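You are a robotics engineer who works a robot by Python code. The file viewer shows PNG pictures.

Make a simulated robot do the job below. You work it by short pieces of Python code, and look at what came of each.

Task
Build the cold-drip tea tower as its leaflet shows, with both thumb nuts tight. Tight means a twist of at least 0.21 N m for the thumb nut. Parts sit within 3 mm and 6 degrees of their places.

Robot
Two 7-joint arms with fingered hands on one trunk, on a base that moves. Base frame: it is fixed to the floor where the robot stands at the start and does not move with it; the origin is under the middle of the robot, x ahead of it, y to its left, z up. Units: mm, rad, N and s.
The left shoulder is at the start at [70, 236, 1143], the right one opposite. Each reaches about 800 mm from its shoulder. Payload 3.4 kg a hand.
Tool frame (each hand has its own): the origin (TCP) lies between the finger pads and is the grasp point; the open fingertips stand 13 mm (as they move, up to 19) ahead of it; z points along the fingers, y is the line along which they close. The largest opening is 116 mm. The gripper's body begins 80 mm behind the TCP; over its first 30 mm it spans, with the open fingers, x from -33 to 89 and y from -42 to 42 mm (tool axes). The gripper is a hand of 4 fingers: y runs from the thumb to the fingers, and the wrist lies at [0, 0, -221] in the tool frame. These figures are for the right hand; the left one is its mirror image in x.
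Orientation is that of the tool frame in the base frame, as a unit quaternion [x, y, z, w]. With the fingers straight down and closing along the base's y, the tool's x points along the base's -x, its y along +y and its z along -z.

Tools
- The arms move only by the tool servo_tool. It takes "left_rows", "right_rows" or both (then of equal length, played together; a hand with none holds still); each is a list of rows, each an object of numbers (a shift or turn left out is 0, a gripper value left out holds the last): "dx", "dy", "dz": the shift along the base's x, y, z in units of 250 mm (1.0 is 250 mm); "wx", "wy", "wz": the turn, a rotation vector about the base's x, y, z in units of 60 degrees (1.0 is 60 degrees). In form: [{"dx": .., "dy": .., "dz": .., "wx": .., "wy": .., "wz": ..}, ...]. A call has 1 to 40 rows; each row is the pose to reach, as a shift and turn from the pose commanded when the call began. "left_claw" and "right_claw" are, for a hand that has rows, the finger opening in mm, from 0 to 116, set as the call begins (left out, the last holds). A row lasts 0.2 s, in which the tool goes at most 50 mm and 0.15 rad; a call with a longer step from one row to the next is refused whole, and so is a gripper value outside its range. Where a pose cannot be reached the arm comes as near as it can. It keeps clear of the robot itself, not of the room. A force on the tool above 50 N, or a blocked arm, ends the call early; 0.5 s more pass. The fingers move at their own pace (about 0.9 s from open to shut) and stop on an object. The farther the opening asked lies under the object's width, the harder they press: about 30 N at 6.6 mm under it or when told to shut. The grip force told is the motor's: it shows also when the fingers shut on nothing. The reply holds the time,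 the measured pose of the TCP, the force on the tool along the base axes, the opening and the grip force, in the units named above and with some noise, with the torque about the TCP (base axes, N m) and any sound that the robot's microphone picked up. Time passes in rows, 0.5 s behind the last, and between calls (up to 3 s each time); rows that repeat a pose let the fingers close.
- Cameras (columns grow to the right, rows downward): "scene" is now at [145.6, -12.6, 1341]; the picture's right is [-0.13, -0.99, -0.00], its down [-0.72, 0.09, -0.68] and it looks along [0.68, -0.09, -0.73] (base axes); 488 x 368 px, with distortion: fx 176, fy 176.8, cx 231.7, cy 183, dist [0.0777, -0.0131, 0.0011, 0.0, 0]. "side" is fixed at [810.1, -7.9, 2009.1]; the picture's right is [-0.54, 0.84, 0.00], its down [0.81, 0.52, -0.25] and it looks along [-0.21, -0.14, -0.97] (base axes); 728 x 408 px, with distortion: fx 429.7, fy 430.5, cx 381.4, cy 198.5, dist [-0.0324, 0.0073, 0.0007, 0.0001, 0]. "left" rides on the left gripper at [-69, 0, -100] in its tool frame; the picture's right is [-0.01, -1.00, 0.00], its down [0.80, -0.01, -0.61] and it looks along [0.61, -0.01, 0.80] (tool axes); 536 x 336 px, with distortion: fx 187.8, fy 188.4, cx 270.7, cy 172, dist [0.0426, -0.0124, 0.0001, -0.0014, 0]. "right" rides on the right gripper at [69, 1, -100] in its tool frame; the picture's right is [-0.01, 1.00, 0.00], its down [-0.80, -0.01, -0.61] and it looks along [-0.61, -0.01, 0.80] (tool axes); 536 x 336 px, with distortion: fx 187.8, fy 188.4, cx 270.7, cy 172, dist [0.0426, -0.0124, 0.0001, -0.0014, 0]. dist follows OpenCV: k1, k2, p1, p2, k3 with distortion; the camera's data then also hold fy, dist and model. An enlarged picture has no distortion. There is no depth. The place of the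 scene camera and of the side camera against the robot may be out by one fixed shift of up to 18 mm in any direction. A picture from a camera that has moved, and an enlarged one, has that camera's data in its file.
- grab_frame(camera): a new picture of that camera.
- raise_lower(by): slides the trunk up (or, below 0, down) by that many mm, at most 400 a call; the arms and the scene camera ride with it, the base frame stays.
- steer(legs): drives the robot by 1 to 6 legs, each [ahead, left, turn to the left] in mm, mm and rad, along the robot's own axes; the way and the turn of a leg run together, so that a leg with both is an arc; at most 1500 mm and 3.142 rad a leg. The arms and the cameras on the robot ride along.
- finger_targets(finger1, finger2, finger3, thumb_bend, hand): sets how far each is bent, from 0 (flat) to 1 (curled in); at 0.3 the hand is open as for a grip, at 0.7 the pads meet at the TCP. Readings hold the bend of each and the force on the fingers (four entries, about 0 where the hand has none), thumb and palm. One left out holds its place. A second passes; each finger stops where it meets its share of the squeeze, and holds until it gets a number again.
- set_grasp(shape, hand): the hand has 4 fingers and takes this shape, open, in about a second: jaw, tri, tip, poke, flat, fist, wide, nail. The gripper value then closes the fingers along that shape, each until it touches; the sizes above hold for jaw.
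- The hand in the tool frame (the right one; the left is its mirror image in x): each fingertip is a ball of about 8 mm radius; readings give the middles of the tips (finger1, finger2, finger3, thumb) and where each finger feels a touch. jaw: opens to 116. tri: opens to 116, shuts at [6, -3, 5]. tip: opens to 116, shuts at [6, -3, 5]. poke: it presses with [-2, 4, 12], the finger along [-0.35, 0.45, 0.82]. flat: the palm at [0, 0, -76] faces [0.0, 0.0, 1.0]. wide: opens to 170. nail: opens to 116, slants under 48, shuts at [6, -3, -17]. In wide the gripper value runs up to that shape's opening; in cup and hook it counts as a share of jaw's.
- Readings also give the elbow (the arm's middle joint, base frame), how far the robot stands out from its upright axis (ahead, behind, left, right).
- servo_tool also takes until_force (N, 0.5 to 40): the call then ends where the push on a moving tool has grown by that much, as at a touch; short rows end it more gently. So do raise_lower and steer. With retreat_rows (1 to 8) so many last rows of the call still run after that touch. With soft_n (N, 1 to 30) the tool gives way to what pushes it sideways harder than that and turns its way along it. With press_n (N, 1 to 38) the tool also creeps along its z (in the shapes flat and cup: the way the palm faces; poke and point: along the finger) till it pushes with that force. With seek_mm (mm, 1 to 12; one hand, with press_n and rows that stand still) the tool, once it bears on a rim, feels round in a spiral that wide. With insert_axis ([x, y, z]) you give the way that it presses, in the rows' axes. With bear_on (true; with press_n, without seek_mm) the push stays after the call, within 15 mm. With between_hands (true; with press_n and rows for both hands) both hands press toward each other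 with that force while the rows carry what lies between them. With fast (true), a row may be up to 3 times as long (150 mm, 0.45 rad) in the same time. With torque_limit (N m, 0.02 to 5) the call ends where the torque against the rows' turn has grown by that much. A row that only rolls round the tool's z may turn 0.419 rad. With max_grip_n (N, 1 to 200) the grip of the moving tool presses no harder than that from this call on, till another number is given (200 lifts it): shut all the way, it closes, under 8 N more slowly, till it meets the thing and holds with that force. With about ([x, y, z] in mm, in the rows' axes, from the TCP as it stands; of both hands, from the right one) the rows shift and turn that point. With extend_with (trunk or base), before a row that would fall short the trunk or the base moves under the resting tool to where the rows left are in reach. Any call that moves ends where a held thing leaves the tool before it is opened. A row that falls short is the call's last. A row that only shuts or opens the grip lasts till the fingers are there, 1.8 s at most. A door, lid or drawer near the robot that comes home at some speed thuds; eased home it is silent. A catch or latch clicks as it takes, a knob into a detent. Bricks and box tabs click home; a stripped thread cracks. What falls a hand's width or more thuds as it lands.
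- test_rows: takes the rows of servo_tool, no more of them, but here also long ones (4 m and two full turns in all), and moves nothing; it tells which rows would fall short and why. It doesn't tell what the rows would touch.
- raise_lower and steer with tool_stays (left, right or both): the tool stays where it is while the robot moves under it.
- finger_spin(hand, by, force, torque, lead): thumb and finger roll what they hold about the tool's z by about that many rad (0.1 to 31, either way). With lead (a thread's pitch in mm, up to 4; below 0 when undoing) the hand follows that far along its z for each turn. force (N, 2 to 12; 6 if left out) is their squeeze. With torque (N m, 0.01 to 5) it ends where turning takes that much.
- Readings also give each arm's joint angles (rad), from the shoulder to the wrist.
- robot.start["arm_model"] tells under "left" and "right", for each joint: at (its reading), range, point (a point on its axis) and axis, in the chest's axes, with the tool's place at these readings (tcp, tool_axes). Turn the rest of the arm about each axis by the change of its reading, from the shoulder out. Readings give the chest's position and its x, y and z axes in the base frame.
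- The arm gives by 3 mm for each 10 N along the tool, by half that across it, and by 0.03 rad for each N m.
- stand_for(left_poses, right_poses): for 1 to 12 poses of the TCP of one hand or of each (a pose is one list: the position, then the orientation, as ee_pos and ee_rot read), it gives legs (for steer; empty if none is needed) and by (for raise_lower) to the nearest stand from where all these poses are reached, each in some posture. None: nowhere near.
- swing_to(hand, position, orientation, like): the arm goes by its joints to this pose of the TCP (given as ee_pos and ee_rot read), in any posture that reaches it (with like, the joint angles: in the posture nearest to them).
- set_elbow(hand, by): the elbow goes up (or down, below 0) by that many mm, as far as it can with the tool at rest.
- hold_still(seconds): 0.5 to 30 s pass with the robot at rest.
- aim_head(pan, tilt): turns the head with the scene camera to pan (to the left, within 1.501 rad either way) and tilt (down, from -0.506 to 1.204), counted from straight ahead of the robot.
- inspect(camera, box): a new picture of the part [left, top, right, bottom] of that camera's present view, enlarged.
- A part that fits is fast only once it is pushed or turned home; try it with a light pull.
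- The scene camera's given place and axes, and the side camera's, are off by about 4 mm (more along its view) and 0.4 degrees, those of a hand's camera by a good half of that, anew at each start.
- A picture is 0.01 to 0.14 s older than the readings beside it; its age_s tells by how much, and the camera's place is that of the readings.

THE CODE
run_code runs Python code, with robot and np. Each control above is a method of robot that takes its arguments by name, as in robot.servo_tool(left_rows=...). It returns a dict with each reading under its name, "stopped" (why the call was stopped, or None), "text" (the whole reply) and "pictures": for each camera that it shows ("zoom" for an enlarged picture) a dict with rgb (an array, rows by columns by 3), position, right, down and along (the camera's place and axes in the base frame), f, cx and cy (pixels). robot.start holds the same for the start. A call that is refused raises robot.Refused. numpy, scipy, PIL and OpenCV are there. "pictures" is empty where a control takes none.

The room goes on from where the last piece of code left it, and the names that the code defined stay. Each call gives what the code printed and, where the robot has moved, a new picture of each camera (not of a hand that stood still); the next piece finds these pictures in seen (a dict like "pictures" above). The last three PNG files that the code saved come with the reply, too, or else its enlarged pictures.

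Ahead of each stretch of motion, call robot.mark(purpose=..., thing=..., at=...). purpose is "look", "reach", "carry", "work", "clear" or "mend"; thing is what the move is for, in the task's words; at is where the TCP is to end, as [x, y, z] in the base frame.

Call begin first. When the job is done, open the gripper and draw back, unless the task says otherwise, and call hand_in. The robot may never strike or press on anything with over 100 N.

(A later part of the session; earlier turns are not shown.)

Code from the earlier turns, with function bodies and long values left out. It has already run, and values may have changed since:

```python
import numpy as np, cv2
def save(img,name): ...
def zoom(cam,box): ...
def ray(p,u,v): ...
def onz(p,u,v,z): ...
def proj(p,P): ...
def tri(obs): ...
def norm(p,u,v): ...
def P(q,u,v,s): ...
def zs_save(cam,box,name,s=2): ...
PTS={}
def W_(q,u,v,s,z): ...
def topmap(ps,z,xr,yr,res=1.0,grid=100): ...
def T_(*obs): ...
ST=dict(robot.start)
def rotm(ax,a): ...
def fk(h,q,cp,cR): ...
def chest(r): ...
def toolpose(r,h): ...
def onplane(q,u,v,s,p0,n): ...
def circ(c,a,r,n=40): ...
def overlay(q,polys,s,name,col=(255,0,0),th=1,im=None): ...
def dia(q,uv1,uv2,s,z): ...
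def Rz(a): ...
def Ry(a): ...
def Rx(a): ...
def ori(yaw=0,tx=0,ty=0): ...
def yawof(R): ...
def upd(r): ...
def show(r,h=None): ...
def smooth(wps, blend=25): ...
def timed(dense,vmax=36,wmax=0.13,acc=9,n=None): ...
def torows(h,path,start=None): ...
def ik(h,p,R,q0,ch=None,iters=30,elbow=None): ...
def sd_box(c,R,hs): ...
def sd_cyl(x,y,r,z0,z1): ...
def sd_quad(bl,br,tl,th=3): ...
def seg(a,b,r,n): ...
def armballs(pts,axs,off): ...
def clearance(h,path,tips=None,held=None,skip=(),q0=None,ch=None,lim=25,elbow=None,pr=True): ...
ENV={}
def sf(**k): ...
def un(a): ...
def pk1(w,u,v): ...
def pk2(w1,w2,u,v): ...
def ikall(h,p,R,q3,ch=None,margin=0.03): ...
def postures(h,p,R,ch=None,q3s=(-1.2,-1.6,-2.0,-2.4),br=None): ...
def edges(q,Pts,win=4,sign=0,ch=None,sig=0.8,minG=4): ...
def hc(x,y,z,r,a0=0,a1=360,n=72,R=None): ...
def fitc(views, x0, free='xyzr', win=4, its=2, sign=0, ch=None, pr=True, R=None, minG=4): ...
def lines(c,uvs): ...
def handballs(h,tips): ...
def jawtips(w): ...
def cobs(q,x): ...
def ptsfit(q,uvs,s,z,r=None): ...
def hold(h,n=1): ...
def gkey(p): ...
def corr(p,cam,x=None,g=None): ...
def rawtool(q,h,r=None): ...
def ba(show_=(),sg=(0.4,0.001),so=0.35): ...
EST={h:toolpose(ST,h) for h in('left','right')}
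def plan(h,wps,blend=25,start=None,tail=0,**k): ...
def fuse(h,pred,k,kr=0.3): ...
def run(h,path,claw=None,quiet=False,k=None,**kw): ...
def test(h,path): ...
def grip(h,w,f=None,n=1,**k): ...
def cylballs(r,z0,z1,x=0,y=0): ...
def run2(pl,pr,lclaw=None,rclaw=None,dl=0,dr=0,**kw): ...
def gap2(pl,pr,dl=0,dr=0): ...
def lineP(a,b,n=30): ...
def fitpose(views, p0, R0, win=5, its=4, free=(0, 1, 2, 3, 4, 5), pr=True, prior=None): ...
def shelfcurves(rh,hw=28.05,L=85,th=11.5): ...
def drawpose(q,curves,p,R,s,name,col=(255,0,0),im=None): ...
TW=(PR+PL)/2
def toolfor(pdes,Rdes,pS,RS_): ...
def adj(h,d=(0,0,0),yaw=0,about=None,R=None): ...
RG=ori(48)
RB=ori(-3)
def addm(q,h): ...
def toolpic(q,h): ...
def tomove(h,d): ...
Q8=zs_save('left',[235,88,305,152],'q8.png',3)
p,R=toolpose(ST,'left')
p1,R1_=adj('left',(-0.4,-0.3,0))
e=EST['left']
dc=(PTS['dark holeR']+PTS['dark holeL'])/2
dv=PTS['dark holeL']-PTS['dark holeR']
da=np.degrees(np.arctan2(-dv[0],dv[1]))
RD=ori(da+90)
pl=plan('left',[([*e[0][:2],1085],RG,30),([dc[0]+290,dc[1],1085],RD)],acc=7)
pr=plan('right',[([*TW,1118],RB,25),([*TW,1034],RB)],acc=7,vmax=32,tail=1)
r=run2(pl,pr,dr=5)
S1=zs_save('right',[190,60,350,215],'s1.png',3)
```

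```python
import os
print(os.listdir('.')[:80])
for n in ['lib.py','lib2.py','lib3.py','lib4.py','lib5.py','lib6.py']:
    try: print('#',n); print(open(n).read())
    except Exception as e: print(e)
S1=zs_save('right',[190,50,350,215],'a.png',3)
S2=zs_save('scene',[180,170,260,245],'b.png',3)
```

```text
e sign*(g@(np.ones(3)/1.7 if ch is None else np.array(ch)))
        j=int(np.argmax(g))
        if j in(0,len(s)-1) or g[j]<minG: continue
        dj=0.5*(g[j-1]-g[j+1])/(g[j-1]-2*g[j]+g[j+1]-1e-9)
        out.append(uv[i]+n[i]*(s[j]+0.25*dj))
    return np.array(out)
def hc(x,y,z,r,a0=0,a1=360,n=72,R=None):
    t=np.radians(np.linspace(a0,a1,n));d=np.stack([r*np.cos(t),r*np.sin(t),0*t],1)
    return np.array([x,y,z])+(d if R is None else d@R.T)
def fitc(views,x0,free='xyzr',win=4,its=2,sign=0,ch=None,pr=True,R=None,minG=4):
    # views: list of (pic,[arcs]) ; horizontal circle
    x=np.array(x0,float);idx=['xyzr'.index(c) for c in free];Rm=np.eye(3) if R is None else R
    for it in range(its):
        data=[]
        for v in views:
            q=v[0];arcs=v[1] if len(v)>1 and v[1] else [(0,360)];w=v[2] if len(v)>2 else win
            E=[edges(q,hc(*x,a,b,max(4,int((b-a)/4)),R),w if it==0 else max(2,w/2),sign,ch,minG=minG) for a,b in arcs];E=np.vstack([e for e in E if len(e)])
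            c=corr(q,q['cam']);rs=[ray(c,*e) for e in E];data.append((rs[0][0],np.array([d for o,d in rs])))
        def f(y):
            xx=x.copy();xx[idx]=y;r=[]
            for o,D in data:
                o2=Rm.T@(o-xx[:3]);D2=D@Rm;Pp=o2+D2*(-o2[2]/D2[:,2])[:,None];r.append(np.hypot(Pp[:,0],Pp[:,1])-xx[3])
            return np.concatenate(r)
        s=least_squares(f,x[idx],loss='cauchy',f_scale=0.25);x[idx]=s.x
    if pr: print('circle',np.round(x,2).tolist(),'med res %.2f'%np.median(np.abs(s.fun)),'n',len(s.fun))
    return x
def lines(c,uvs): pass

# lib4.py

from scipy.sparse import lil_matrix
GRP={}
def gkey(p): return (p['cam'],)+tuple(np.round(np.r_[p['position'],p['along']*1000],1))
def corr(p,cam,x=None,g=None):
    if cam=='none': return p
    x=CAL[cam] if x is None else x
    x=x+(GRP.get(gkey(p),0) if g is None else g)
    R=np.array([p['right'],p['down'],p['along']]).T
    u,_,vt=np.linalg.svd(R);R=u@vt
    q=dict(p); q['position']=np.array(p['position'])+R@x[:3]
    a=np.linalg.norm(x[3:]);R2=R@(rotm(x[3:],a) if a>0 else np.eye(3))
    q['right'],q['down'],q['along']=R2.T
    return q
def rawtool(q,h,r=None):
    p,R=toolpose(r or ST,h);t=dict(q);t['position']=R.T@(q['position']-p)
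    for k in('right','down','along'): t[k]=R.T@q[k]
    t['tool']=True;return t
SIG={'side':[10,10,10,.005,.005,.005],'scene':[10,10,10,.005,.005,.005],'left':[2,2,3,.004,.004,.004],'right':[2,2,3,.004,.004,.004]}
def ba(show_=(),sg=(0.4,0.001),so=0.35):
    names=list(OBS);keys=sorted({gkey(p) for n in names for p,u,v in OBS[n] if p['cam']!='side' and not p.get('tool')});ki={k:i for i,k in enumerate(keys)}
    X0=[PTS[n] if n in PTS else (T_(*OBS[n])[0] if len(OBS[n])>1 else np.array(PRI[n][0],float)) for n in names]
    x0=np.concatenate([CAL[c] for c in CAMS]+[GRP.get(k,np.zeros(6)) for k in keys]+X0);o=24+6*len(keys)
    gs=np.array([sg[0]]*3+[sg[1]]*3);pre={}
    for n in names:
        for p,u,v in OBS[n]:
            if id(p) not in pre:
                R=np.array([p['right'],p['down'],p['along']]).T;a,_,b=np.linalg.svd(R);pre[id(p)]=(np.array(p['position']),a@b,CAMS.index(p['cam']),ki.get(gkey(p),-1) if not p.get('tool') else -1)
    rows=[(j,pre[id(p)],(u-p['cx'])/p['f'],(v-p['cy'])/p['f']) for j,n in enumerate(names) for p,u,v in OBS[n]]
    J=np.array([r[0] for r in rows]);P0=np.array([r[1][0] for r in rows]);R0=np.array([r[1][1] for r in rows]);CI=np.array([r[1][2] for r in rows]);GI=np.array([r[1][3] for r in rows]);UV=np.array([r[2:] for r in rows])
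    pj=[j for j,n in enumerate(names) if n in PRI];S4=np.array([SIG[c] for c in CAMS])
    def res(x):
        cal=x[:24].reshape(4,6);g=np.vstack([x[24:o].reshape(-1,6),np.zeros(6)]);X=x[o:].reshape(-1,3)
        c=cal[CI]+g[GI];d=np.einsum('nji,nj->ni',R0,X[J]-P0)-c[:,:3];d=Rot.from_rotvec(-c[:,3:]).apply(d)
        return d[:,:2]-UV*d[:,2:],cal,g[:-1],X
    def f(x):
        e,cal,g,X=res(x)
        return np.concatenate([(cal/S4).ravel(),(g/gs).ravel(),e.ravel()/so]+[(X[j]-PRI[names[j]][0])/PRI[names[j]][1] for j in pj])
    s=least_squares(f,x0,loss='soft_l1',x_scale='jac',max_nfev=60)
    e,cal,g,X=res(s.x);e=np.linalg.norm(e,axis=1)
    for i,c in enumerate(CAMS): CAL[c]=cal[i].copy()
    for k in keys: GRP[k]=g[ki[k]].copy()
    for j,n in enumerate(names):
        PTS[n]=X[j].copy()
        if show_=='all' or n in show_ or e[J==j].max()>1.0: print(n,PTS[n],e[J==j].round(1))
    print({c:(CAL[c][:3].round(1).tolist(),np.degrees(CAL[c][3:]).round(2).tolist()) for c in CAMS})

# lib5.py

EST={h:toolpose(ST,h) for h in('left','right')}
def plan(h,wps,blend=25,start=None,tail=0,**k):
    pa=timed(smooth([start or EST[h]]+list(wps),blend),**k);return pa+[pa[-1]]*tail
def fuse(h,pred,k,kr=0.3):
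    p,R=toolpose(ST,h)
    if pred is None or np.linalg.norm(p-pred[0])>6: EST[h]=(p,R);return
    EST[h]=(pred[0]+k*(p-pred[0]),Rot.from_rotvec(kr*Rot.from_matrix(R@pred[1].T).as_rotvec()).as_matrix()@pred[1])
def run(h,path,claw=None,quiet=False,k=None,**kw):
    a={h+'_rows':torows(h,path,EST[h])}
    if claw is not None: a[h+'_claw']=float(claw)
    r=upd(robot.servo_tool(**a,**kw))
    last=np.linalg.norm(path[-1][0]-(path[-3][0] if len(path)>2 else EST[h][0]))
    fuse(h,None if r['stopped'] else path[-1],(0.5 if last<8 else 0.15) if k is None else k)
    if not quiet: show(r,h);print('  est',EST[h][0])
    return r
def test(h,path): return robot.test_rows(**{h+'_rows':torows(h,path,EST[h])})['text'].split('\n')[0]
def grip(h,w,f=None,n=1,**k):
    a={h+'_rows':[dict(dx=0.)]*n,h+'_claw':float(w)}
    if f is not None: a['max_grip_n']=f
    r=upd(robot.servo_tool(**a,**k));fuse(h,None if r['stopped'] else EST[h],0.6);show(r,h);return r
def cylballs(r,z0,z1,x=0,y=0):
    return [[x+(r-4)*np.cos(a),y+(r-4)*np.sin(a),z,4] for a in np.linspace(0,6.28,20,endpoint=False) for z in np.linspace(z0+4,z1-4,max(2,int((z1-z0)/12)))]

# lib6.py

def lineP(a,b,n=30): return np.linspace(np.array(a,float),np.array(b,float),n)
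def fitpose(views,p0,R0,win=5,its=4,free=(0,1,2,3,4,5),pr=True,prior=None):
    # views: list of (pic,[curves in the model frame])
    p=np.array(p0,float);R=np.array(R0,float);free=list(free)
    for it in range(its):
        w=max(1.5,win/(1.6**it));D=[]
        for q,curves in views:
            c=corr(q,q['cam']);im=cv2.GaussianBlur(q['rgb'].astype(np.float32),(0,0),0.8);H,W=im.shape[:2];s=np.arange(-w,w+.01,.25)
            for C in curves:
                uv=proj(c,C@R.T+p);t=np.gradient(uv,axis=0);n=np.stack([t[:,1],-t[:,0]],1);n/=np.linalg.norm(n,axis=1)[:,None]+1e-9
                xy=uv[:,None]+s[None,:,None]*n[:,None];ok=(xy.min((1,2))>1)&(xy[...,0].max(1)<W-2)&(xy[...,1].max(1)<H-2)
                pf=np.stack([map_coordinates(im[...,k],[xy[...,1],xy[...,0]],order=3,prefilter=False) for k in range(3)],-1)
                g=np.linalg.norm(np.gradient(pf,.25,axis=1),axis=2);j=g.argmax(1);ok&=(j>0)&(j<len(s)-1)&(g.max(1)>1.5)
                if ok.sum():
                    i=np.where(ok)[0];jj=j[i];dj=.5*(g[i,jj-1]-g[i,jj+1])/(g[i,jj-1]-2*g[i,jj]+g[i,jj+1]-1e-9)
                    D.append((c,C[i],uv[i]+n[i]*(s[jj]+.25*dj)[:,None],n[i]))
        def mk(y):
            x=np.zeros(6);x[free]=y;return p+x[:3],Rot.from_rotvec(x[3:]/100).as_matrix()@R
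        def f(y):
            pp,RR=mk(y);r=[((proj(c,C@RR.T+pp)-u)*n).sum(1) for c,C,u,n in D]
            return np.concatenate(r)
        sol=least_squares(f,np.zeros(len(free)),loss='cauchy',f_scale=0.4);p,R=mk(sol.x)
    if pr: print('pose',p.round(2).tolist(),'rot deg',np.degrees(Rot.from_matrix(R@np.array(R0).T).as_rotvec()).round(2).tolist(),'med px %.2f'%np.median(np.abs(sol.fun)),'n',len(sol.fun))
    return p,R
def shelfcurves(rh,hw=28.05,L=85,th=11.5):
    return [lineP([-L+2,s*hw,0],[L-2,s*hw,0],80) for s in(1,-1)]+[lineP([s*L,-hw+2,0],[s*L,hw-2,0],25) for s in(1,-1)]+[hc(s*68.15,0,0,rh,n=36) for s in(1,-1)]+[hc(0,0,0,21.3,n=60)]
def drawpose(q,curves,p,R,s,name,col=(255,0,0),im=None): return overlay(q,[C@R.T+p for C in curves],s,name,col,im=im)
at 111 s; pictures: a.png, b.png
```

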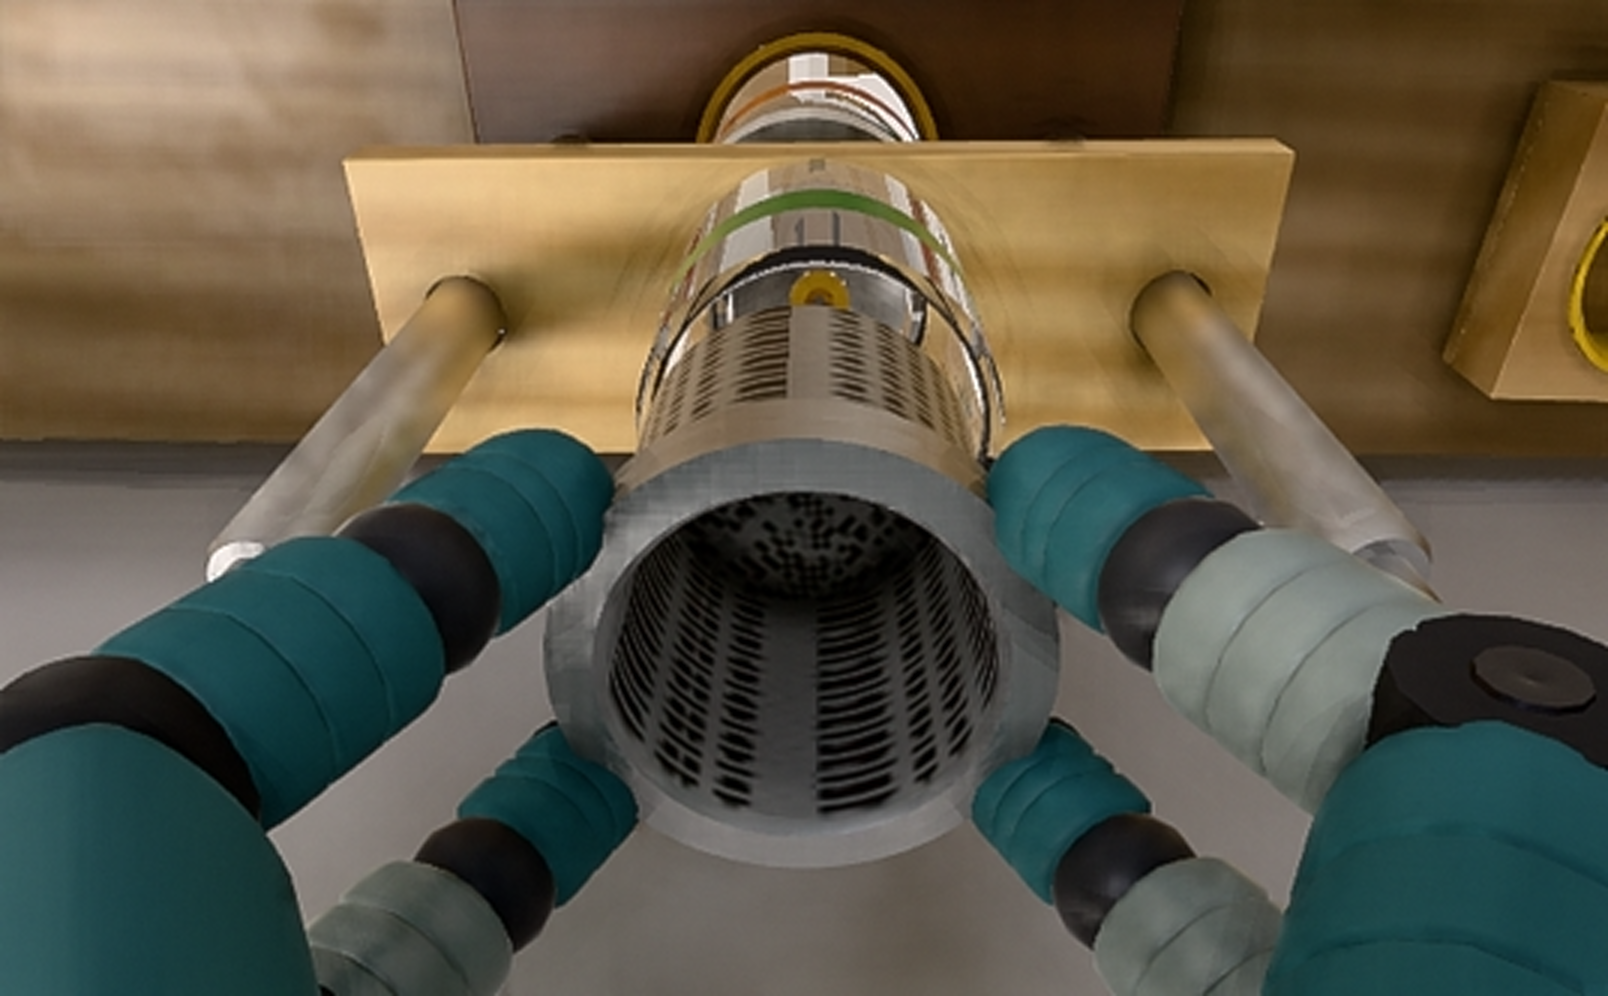

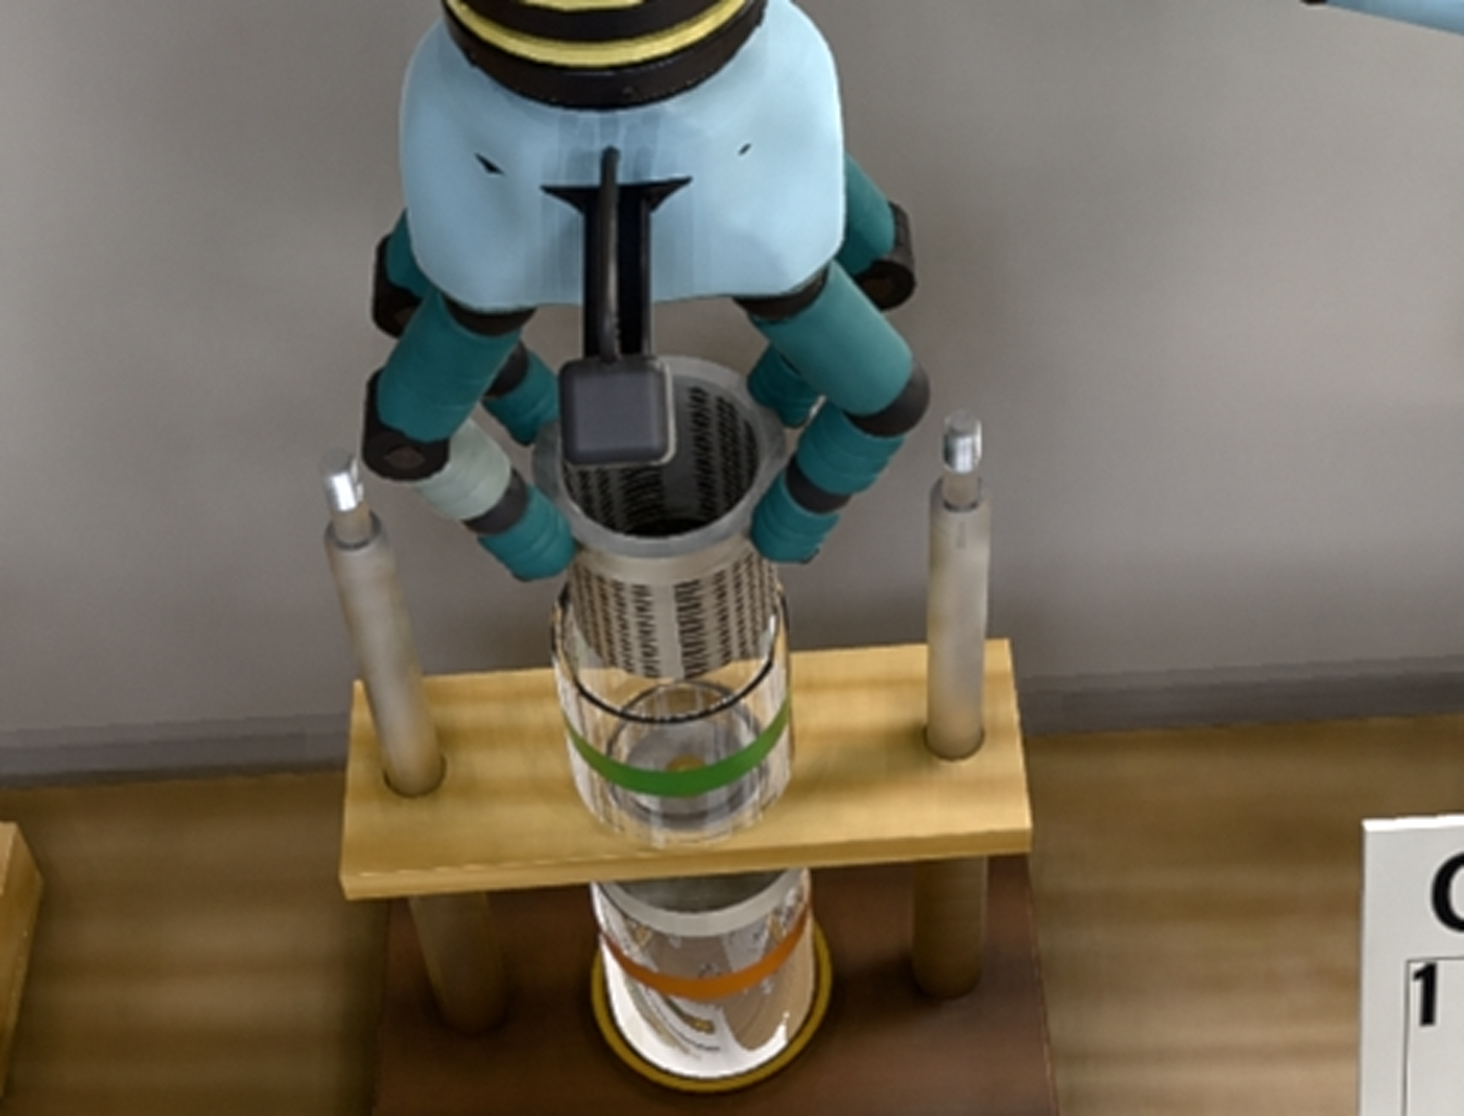

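```python
S1=zs_save('right',[248,82,298,128],'a.png',3)
S2=zs_save('scene',[205,190,228,218],'b.png',3)
print(S1['rgb'].shape,S2['rgb'].shape, EST['right'][0], toolpose(ST,'right')[0])
```

```text
(332, 536, 3) (372, 488, 3) [ 924.8 -108.2 1034.5] [ 924.8 -108.8 1035.1]
at 111 s; pictures: a.png, b.png
```

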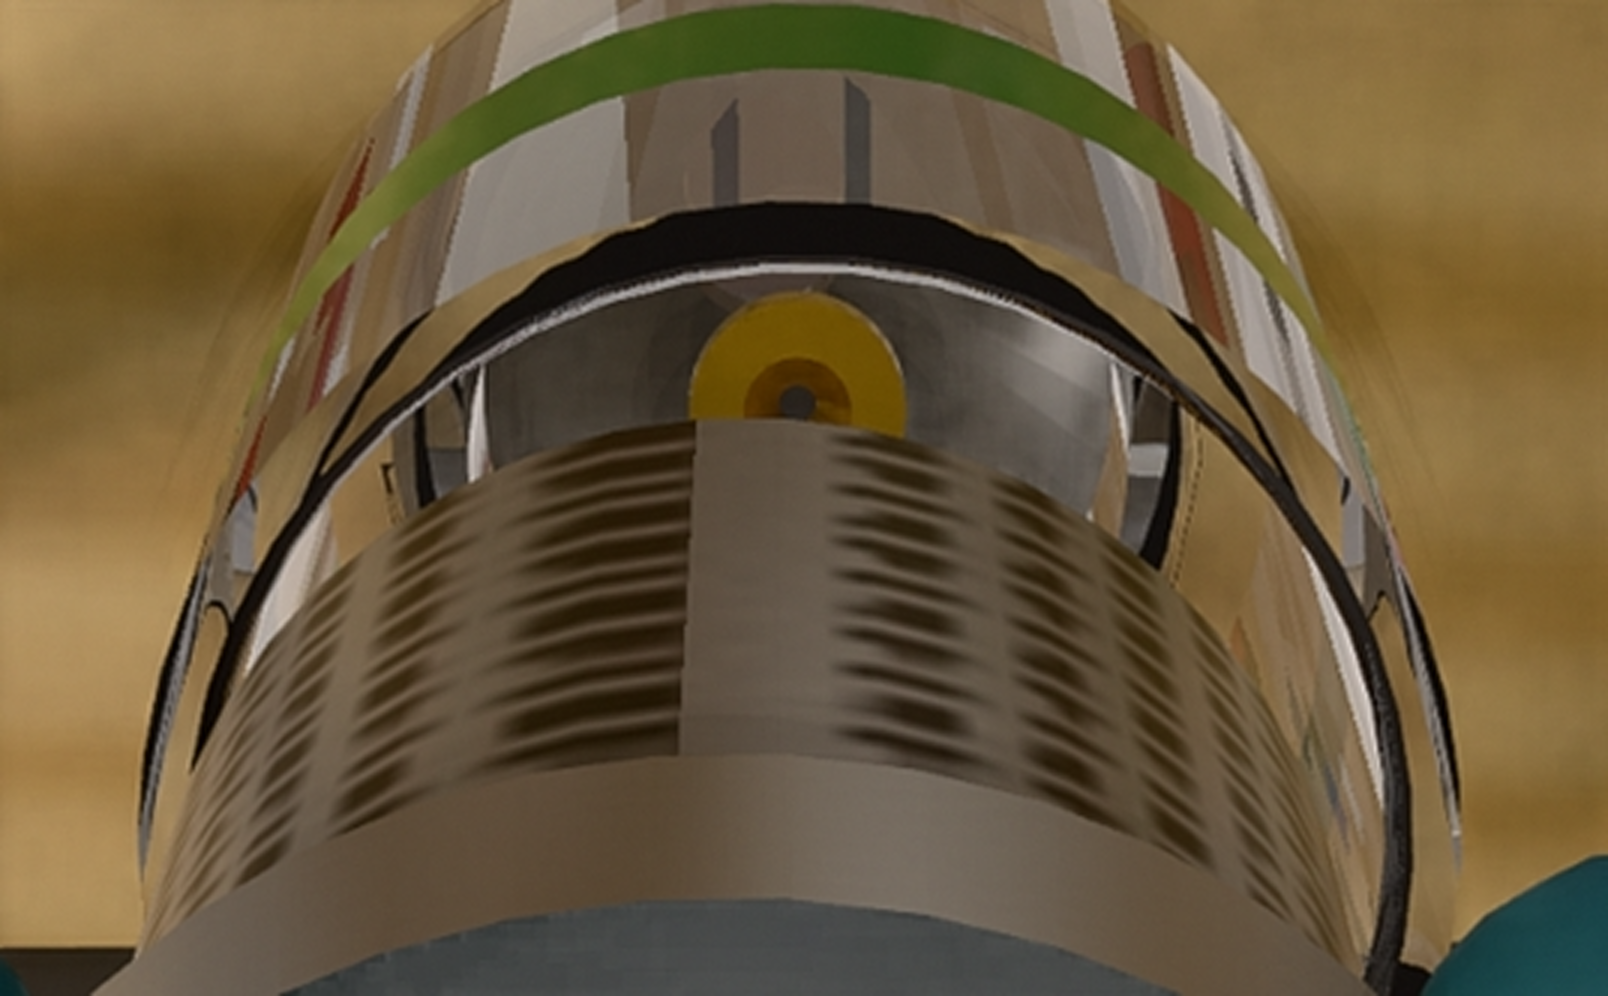

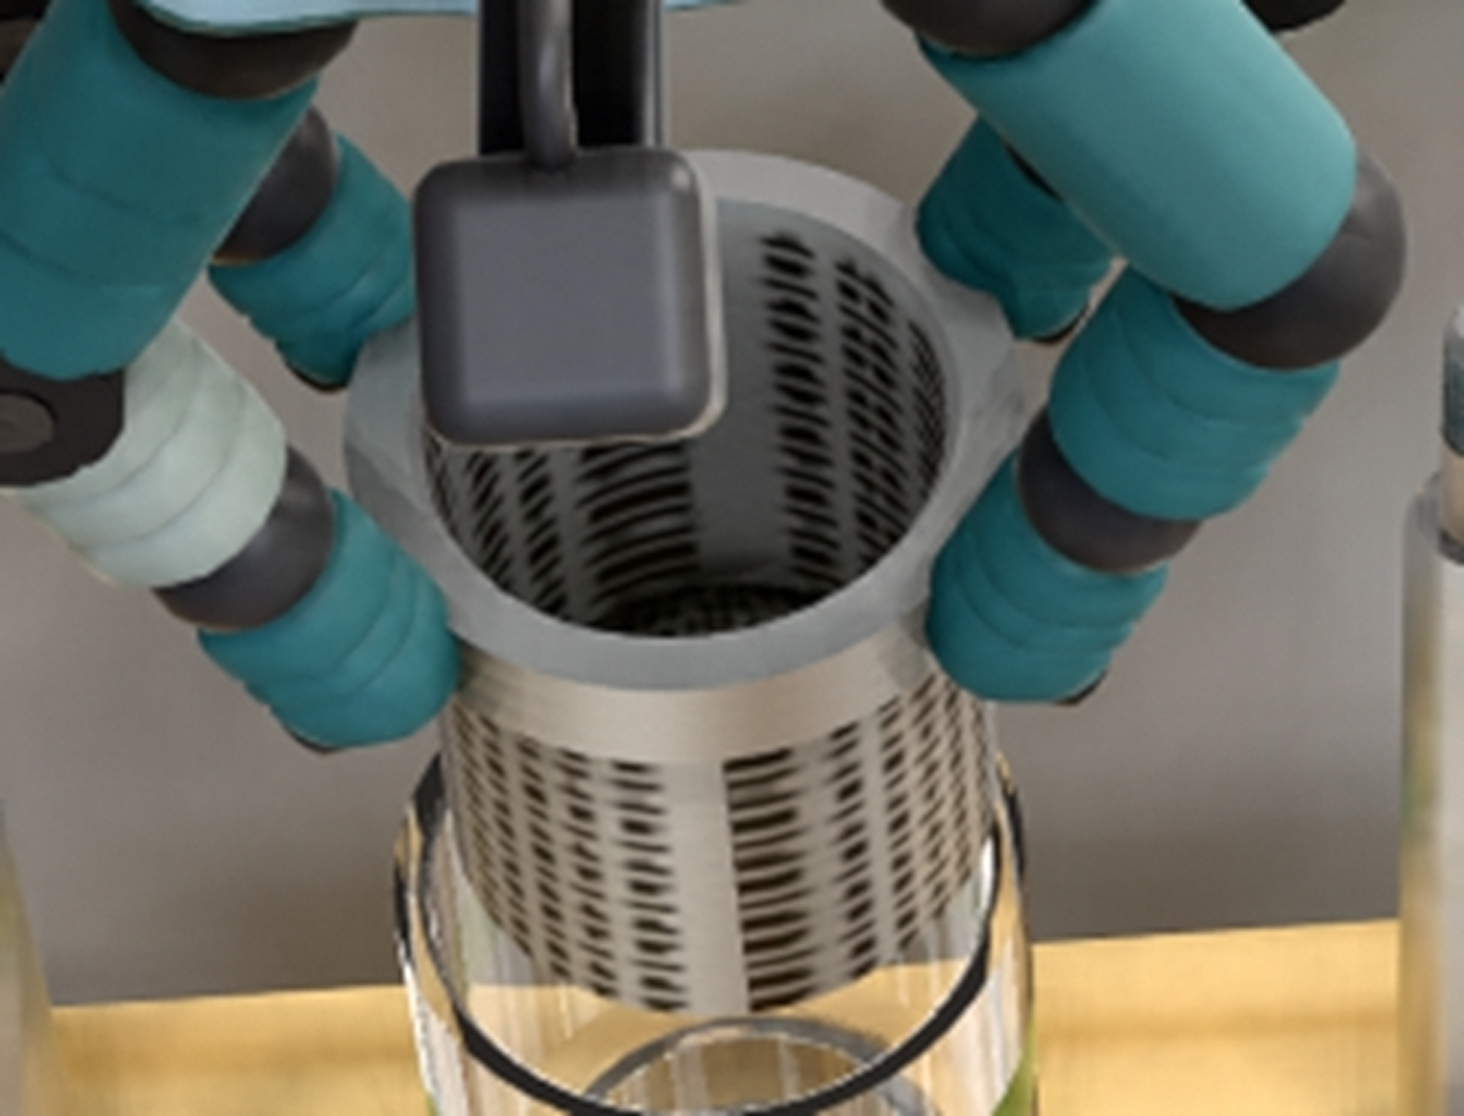

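```python
go=[(143,830),(320,405),(430,312),(600,232),(800,200),(1000,235),(1170,310),(1340,475),(1457,800)]
gi=[(255,600),(335,485),(455,368),(600,297),(800,263),(1000,297),(1150,368),(1290,520),(1372,690),(1385,850)]
bb=[(250,665),(340,565),(430,505),(560,448),(700,420),(800,421),(900,437),(1000,472),(1100,525),(1170,580),(1260,690)]
for z in (971,973,975):
    print(z);ptsfit(S1,go,3,z);ptsfit(S1,gi,3,z)
for z in (981,983,985,987):
    print(z);ptsfit(S1,bb,3,z)
# scene
sb=[(470,880),(520,950),(600,995),(700,1014),(800,1004),(880,970),(950,905)]
sg=[(396,870),(410,960),(470,1050),(560,1105),(900,1085),(980,1000),(1022,880)]
for z in (971,973,975):
    print(z);ptsfit(S2,sg,3,z)
for z in (981,983,985,987):
    print(z);ptsfit(S2,sb,3,z)
```

```text
971
ptsfit [924.72, -105.13, 27.63] 0.12
ptsfit [924.07, -105.18, 24.79] 0.16
973
ptsfit [923.89, -105.1, 27.3] 0.12
ptsfit [923.24, -105.15, 24.49] 0.15
975
ptsfit [923.05, -105.07, 26.97] 0.12
ptsfit [922.41, -105.11, 24.19] 0.15
981
ptsfit [926.35, -107.36, 24.32] 0.06
983
ptsfit [925.44, -107.3, 24.01] 0.06
985
ptsfit [924.53, -107.23, 23.7] 0.06
987
ptsfit [923.62, -107.17, 23.39] 0.06
971
ptsfit [924.91, -107.12, 27.96] 0.75
973
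ptsfit [923.55, -107.15, 27.85] 0.75
975
ptsfit [922.19, -107.19, 27.75] 0.75
981
ptsfit [926.62, -108.99, 24.05] 0.17
983
ptsfit [925.23, -109.02, 23.96] 0.17
985
ptsfit [923.84, -109.06, 23.87] 0.17
987
ptsfit [922.44, -109.09, 23.77] 0.17
at 111 s; pictures: none, as the robot has not moved
```

```python
p,R=EST['right']
p1=p+np.array([-1.3,1.9,-3]);p2=p1.copy();p2[2]=980
robot.mark(purpose='carry',thing='steel basket into the green-band glass',at=[float(p2[0]),float(p2[1]),982.])
path=plan('right',[(p1,R,1),(p2,R)],vmax=25)
print(len(path),[np.round(a[0],1).tolist() for a in path])
r=run('right',path,until_force=3)
S1=zs_save('right',[190,50,350,215],'a.png',3)
S2=zs_save('scene',[180,170,260,245],'b.png',3)
```

```text
5 [[923.5, -106.3, 1029.6], [923.5, -106.3, 1016.7], [923.5, -106.3, 998.5], [923.5, -106.3, 985.7], [923.5, -106.3, 980.0]]
t 113.2 stopped: None
right [ 922.3 -108.3  980.1] yaw -2.7 zaxis [-0.002, -0.004, -1.0] F [-0.3, -0.8, -0.4] T [-0.01, -0.01, 0.0] w 38.1 gf 11.7 jaw
   tips [[19.5, 27.1, 3.6], [-19.0, 27.4, 3.7], [-19.1, -27.7, 5.1], [18.7, -25.1, 5.0]] ff [11.9, 13.5, 12.9, 0.1, 13.9, 0.0] bend [0.57, 0.57, 0.57, 0.57]
   q [1.391, 0.136, -1.606, 1.19, 1.424, -1.452, -0.463] elbow [750.8, -355.5, 1242.4]
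  > right joints allow a turn about the tool's z of: [3.491, -2.443]
  chest [411.7, -108.3, 1294.0] base [410.3, -107.7, -0.003]
  est [ 923.3 -106.6  980. ]
at 113 s; pictures: scene, right, side, a.png, b.png
```

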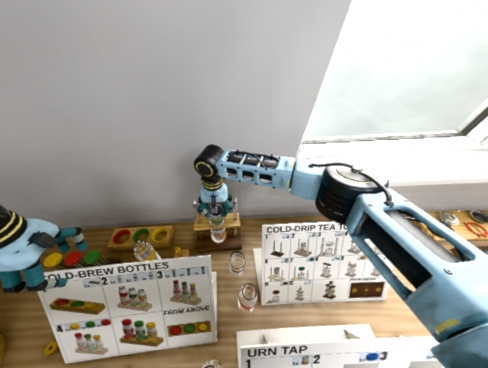

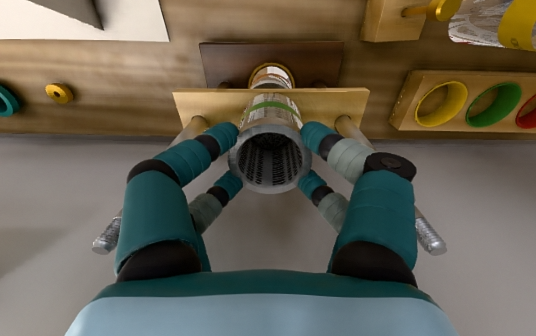

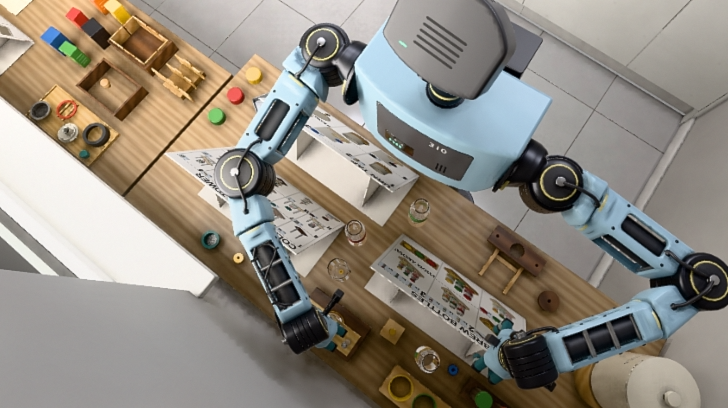

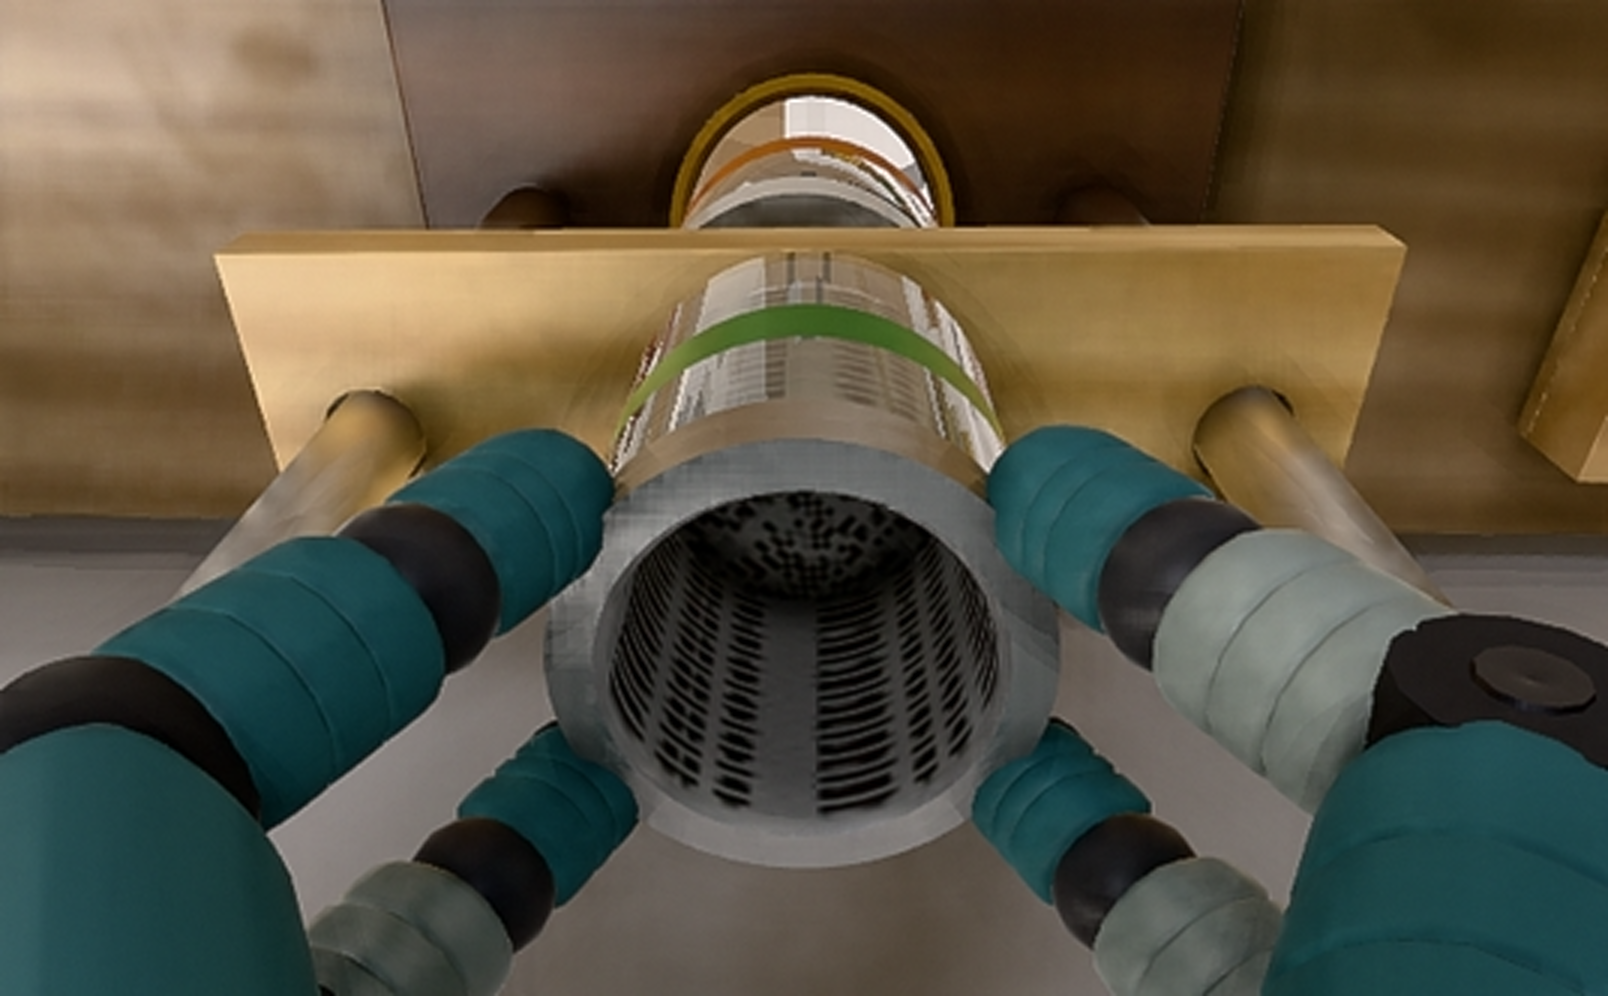

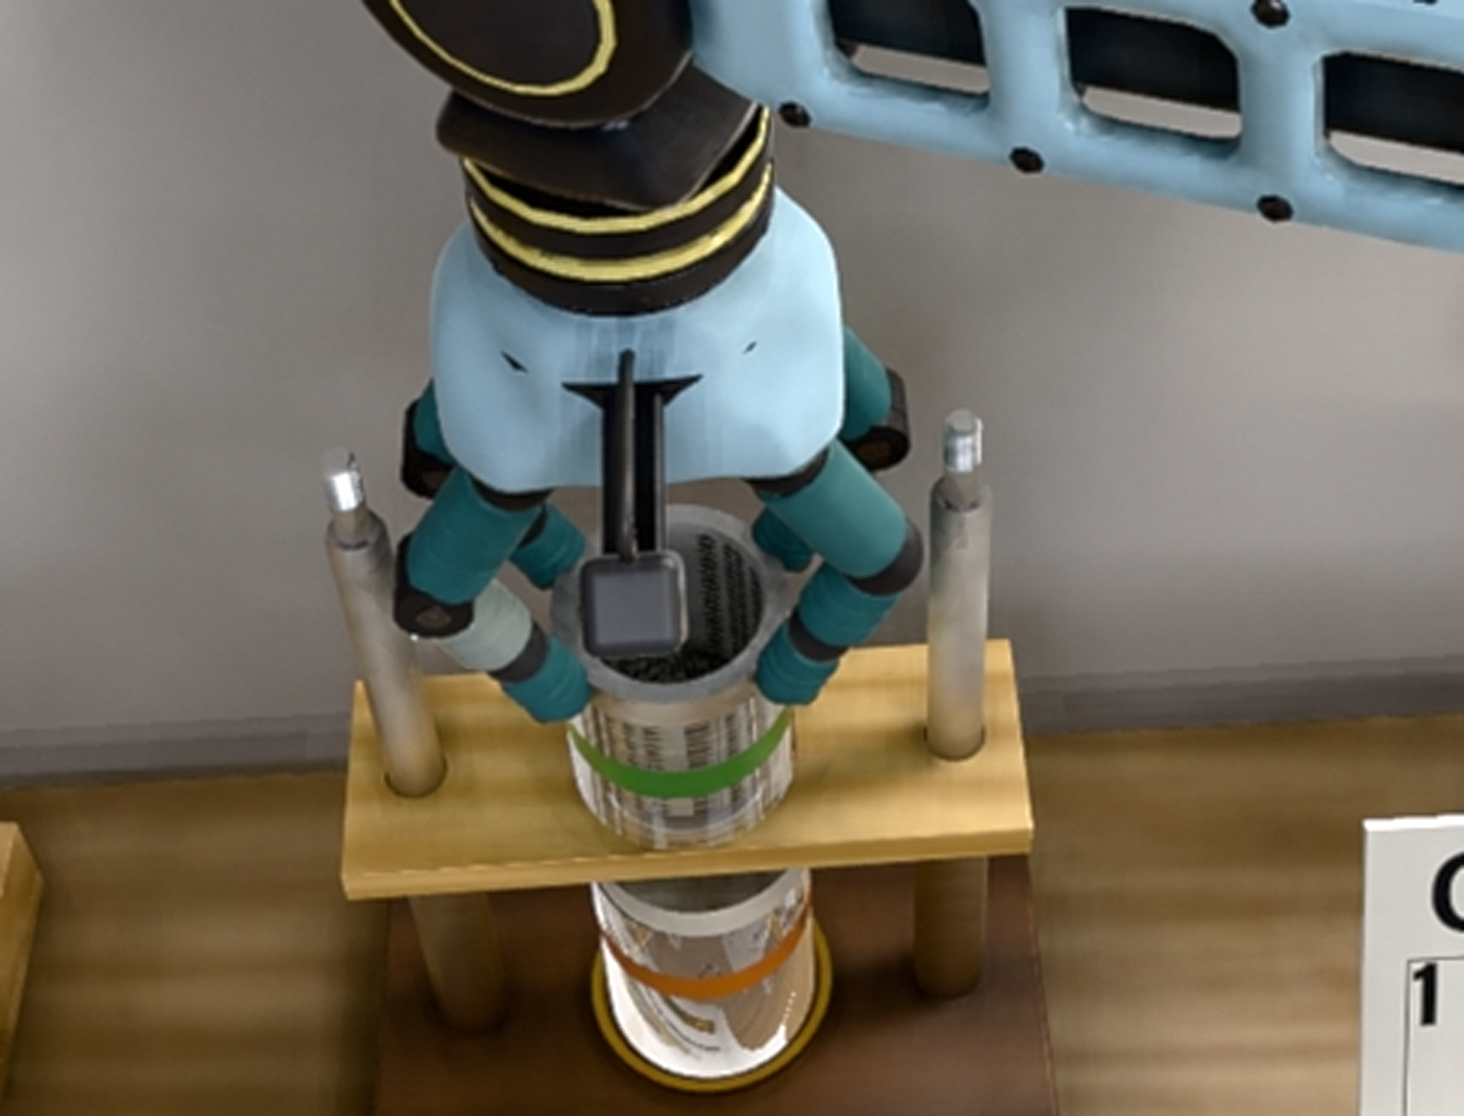

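```python
p,R=EST['right']
path=[(p+np.array([0,0,-d]),R) for d in (1.5,3,4.5,6)]
r=run('right',path,until_force=2.5)
S2=zs_save('scene',[195,195,240,235],'b.png',3)
```

```text
t 114.2 stopped: stopped in row 3 (right hand): the force on the tool changed by as much as was asked; the commanded pose now lies on the row's line, as far along as the tool got
right [ 922.7 -108.4  979.7] yaw -2.7 zaxis [-0.0, -0.004, -1.0] F [-0.5, 0.1, 0.4] T [0.01, -0.02, 0.0] w 38.1 gf 11.8 jaw
   tips [[19.3, 26.0, 3.4], [-19.0, 27.4, 3.7], [-19.1, -27.7, 5.1], [18.7, -25.1, 5.0]] ff [12.7, 13.6, 13.5, 0.0, 13.9, 0.0] bend [0.57, 0.57, 0.57, 0.57]
   q [1.389, 0.136, -1.604, 1.19, 1.422, -1.452, -0.463] elbow [750.8, -355.5, 1242.4]
  > right joints allow a turn about the tool's z of: [3.491, -2.443]
  > stopped in row 3 (right hand): the force on the tool changed by as much as was asked; the commanded pose now lies on the row's line, as far along as the tool got
  chest [412.0, -108.2, 1294.0] base [410.3, -107.7, -0.003]
  est [ 922.7 -108.4  979.7]
at 114 s; pictures: scene, side, b.png
```

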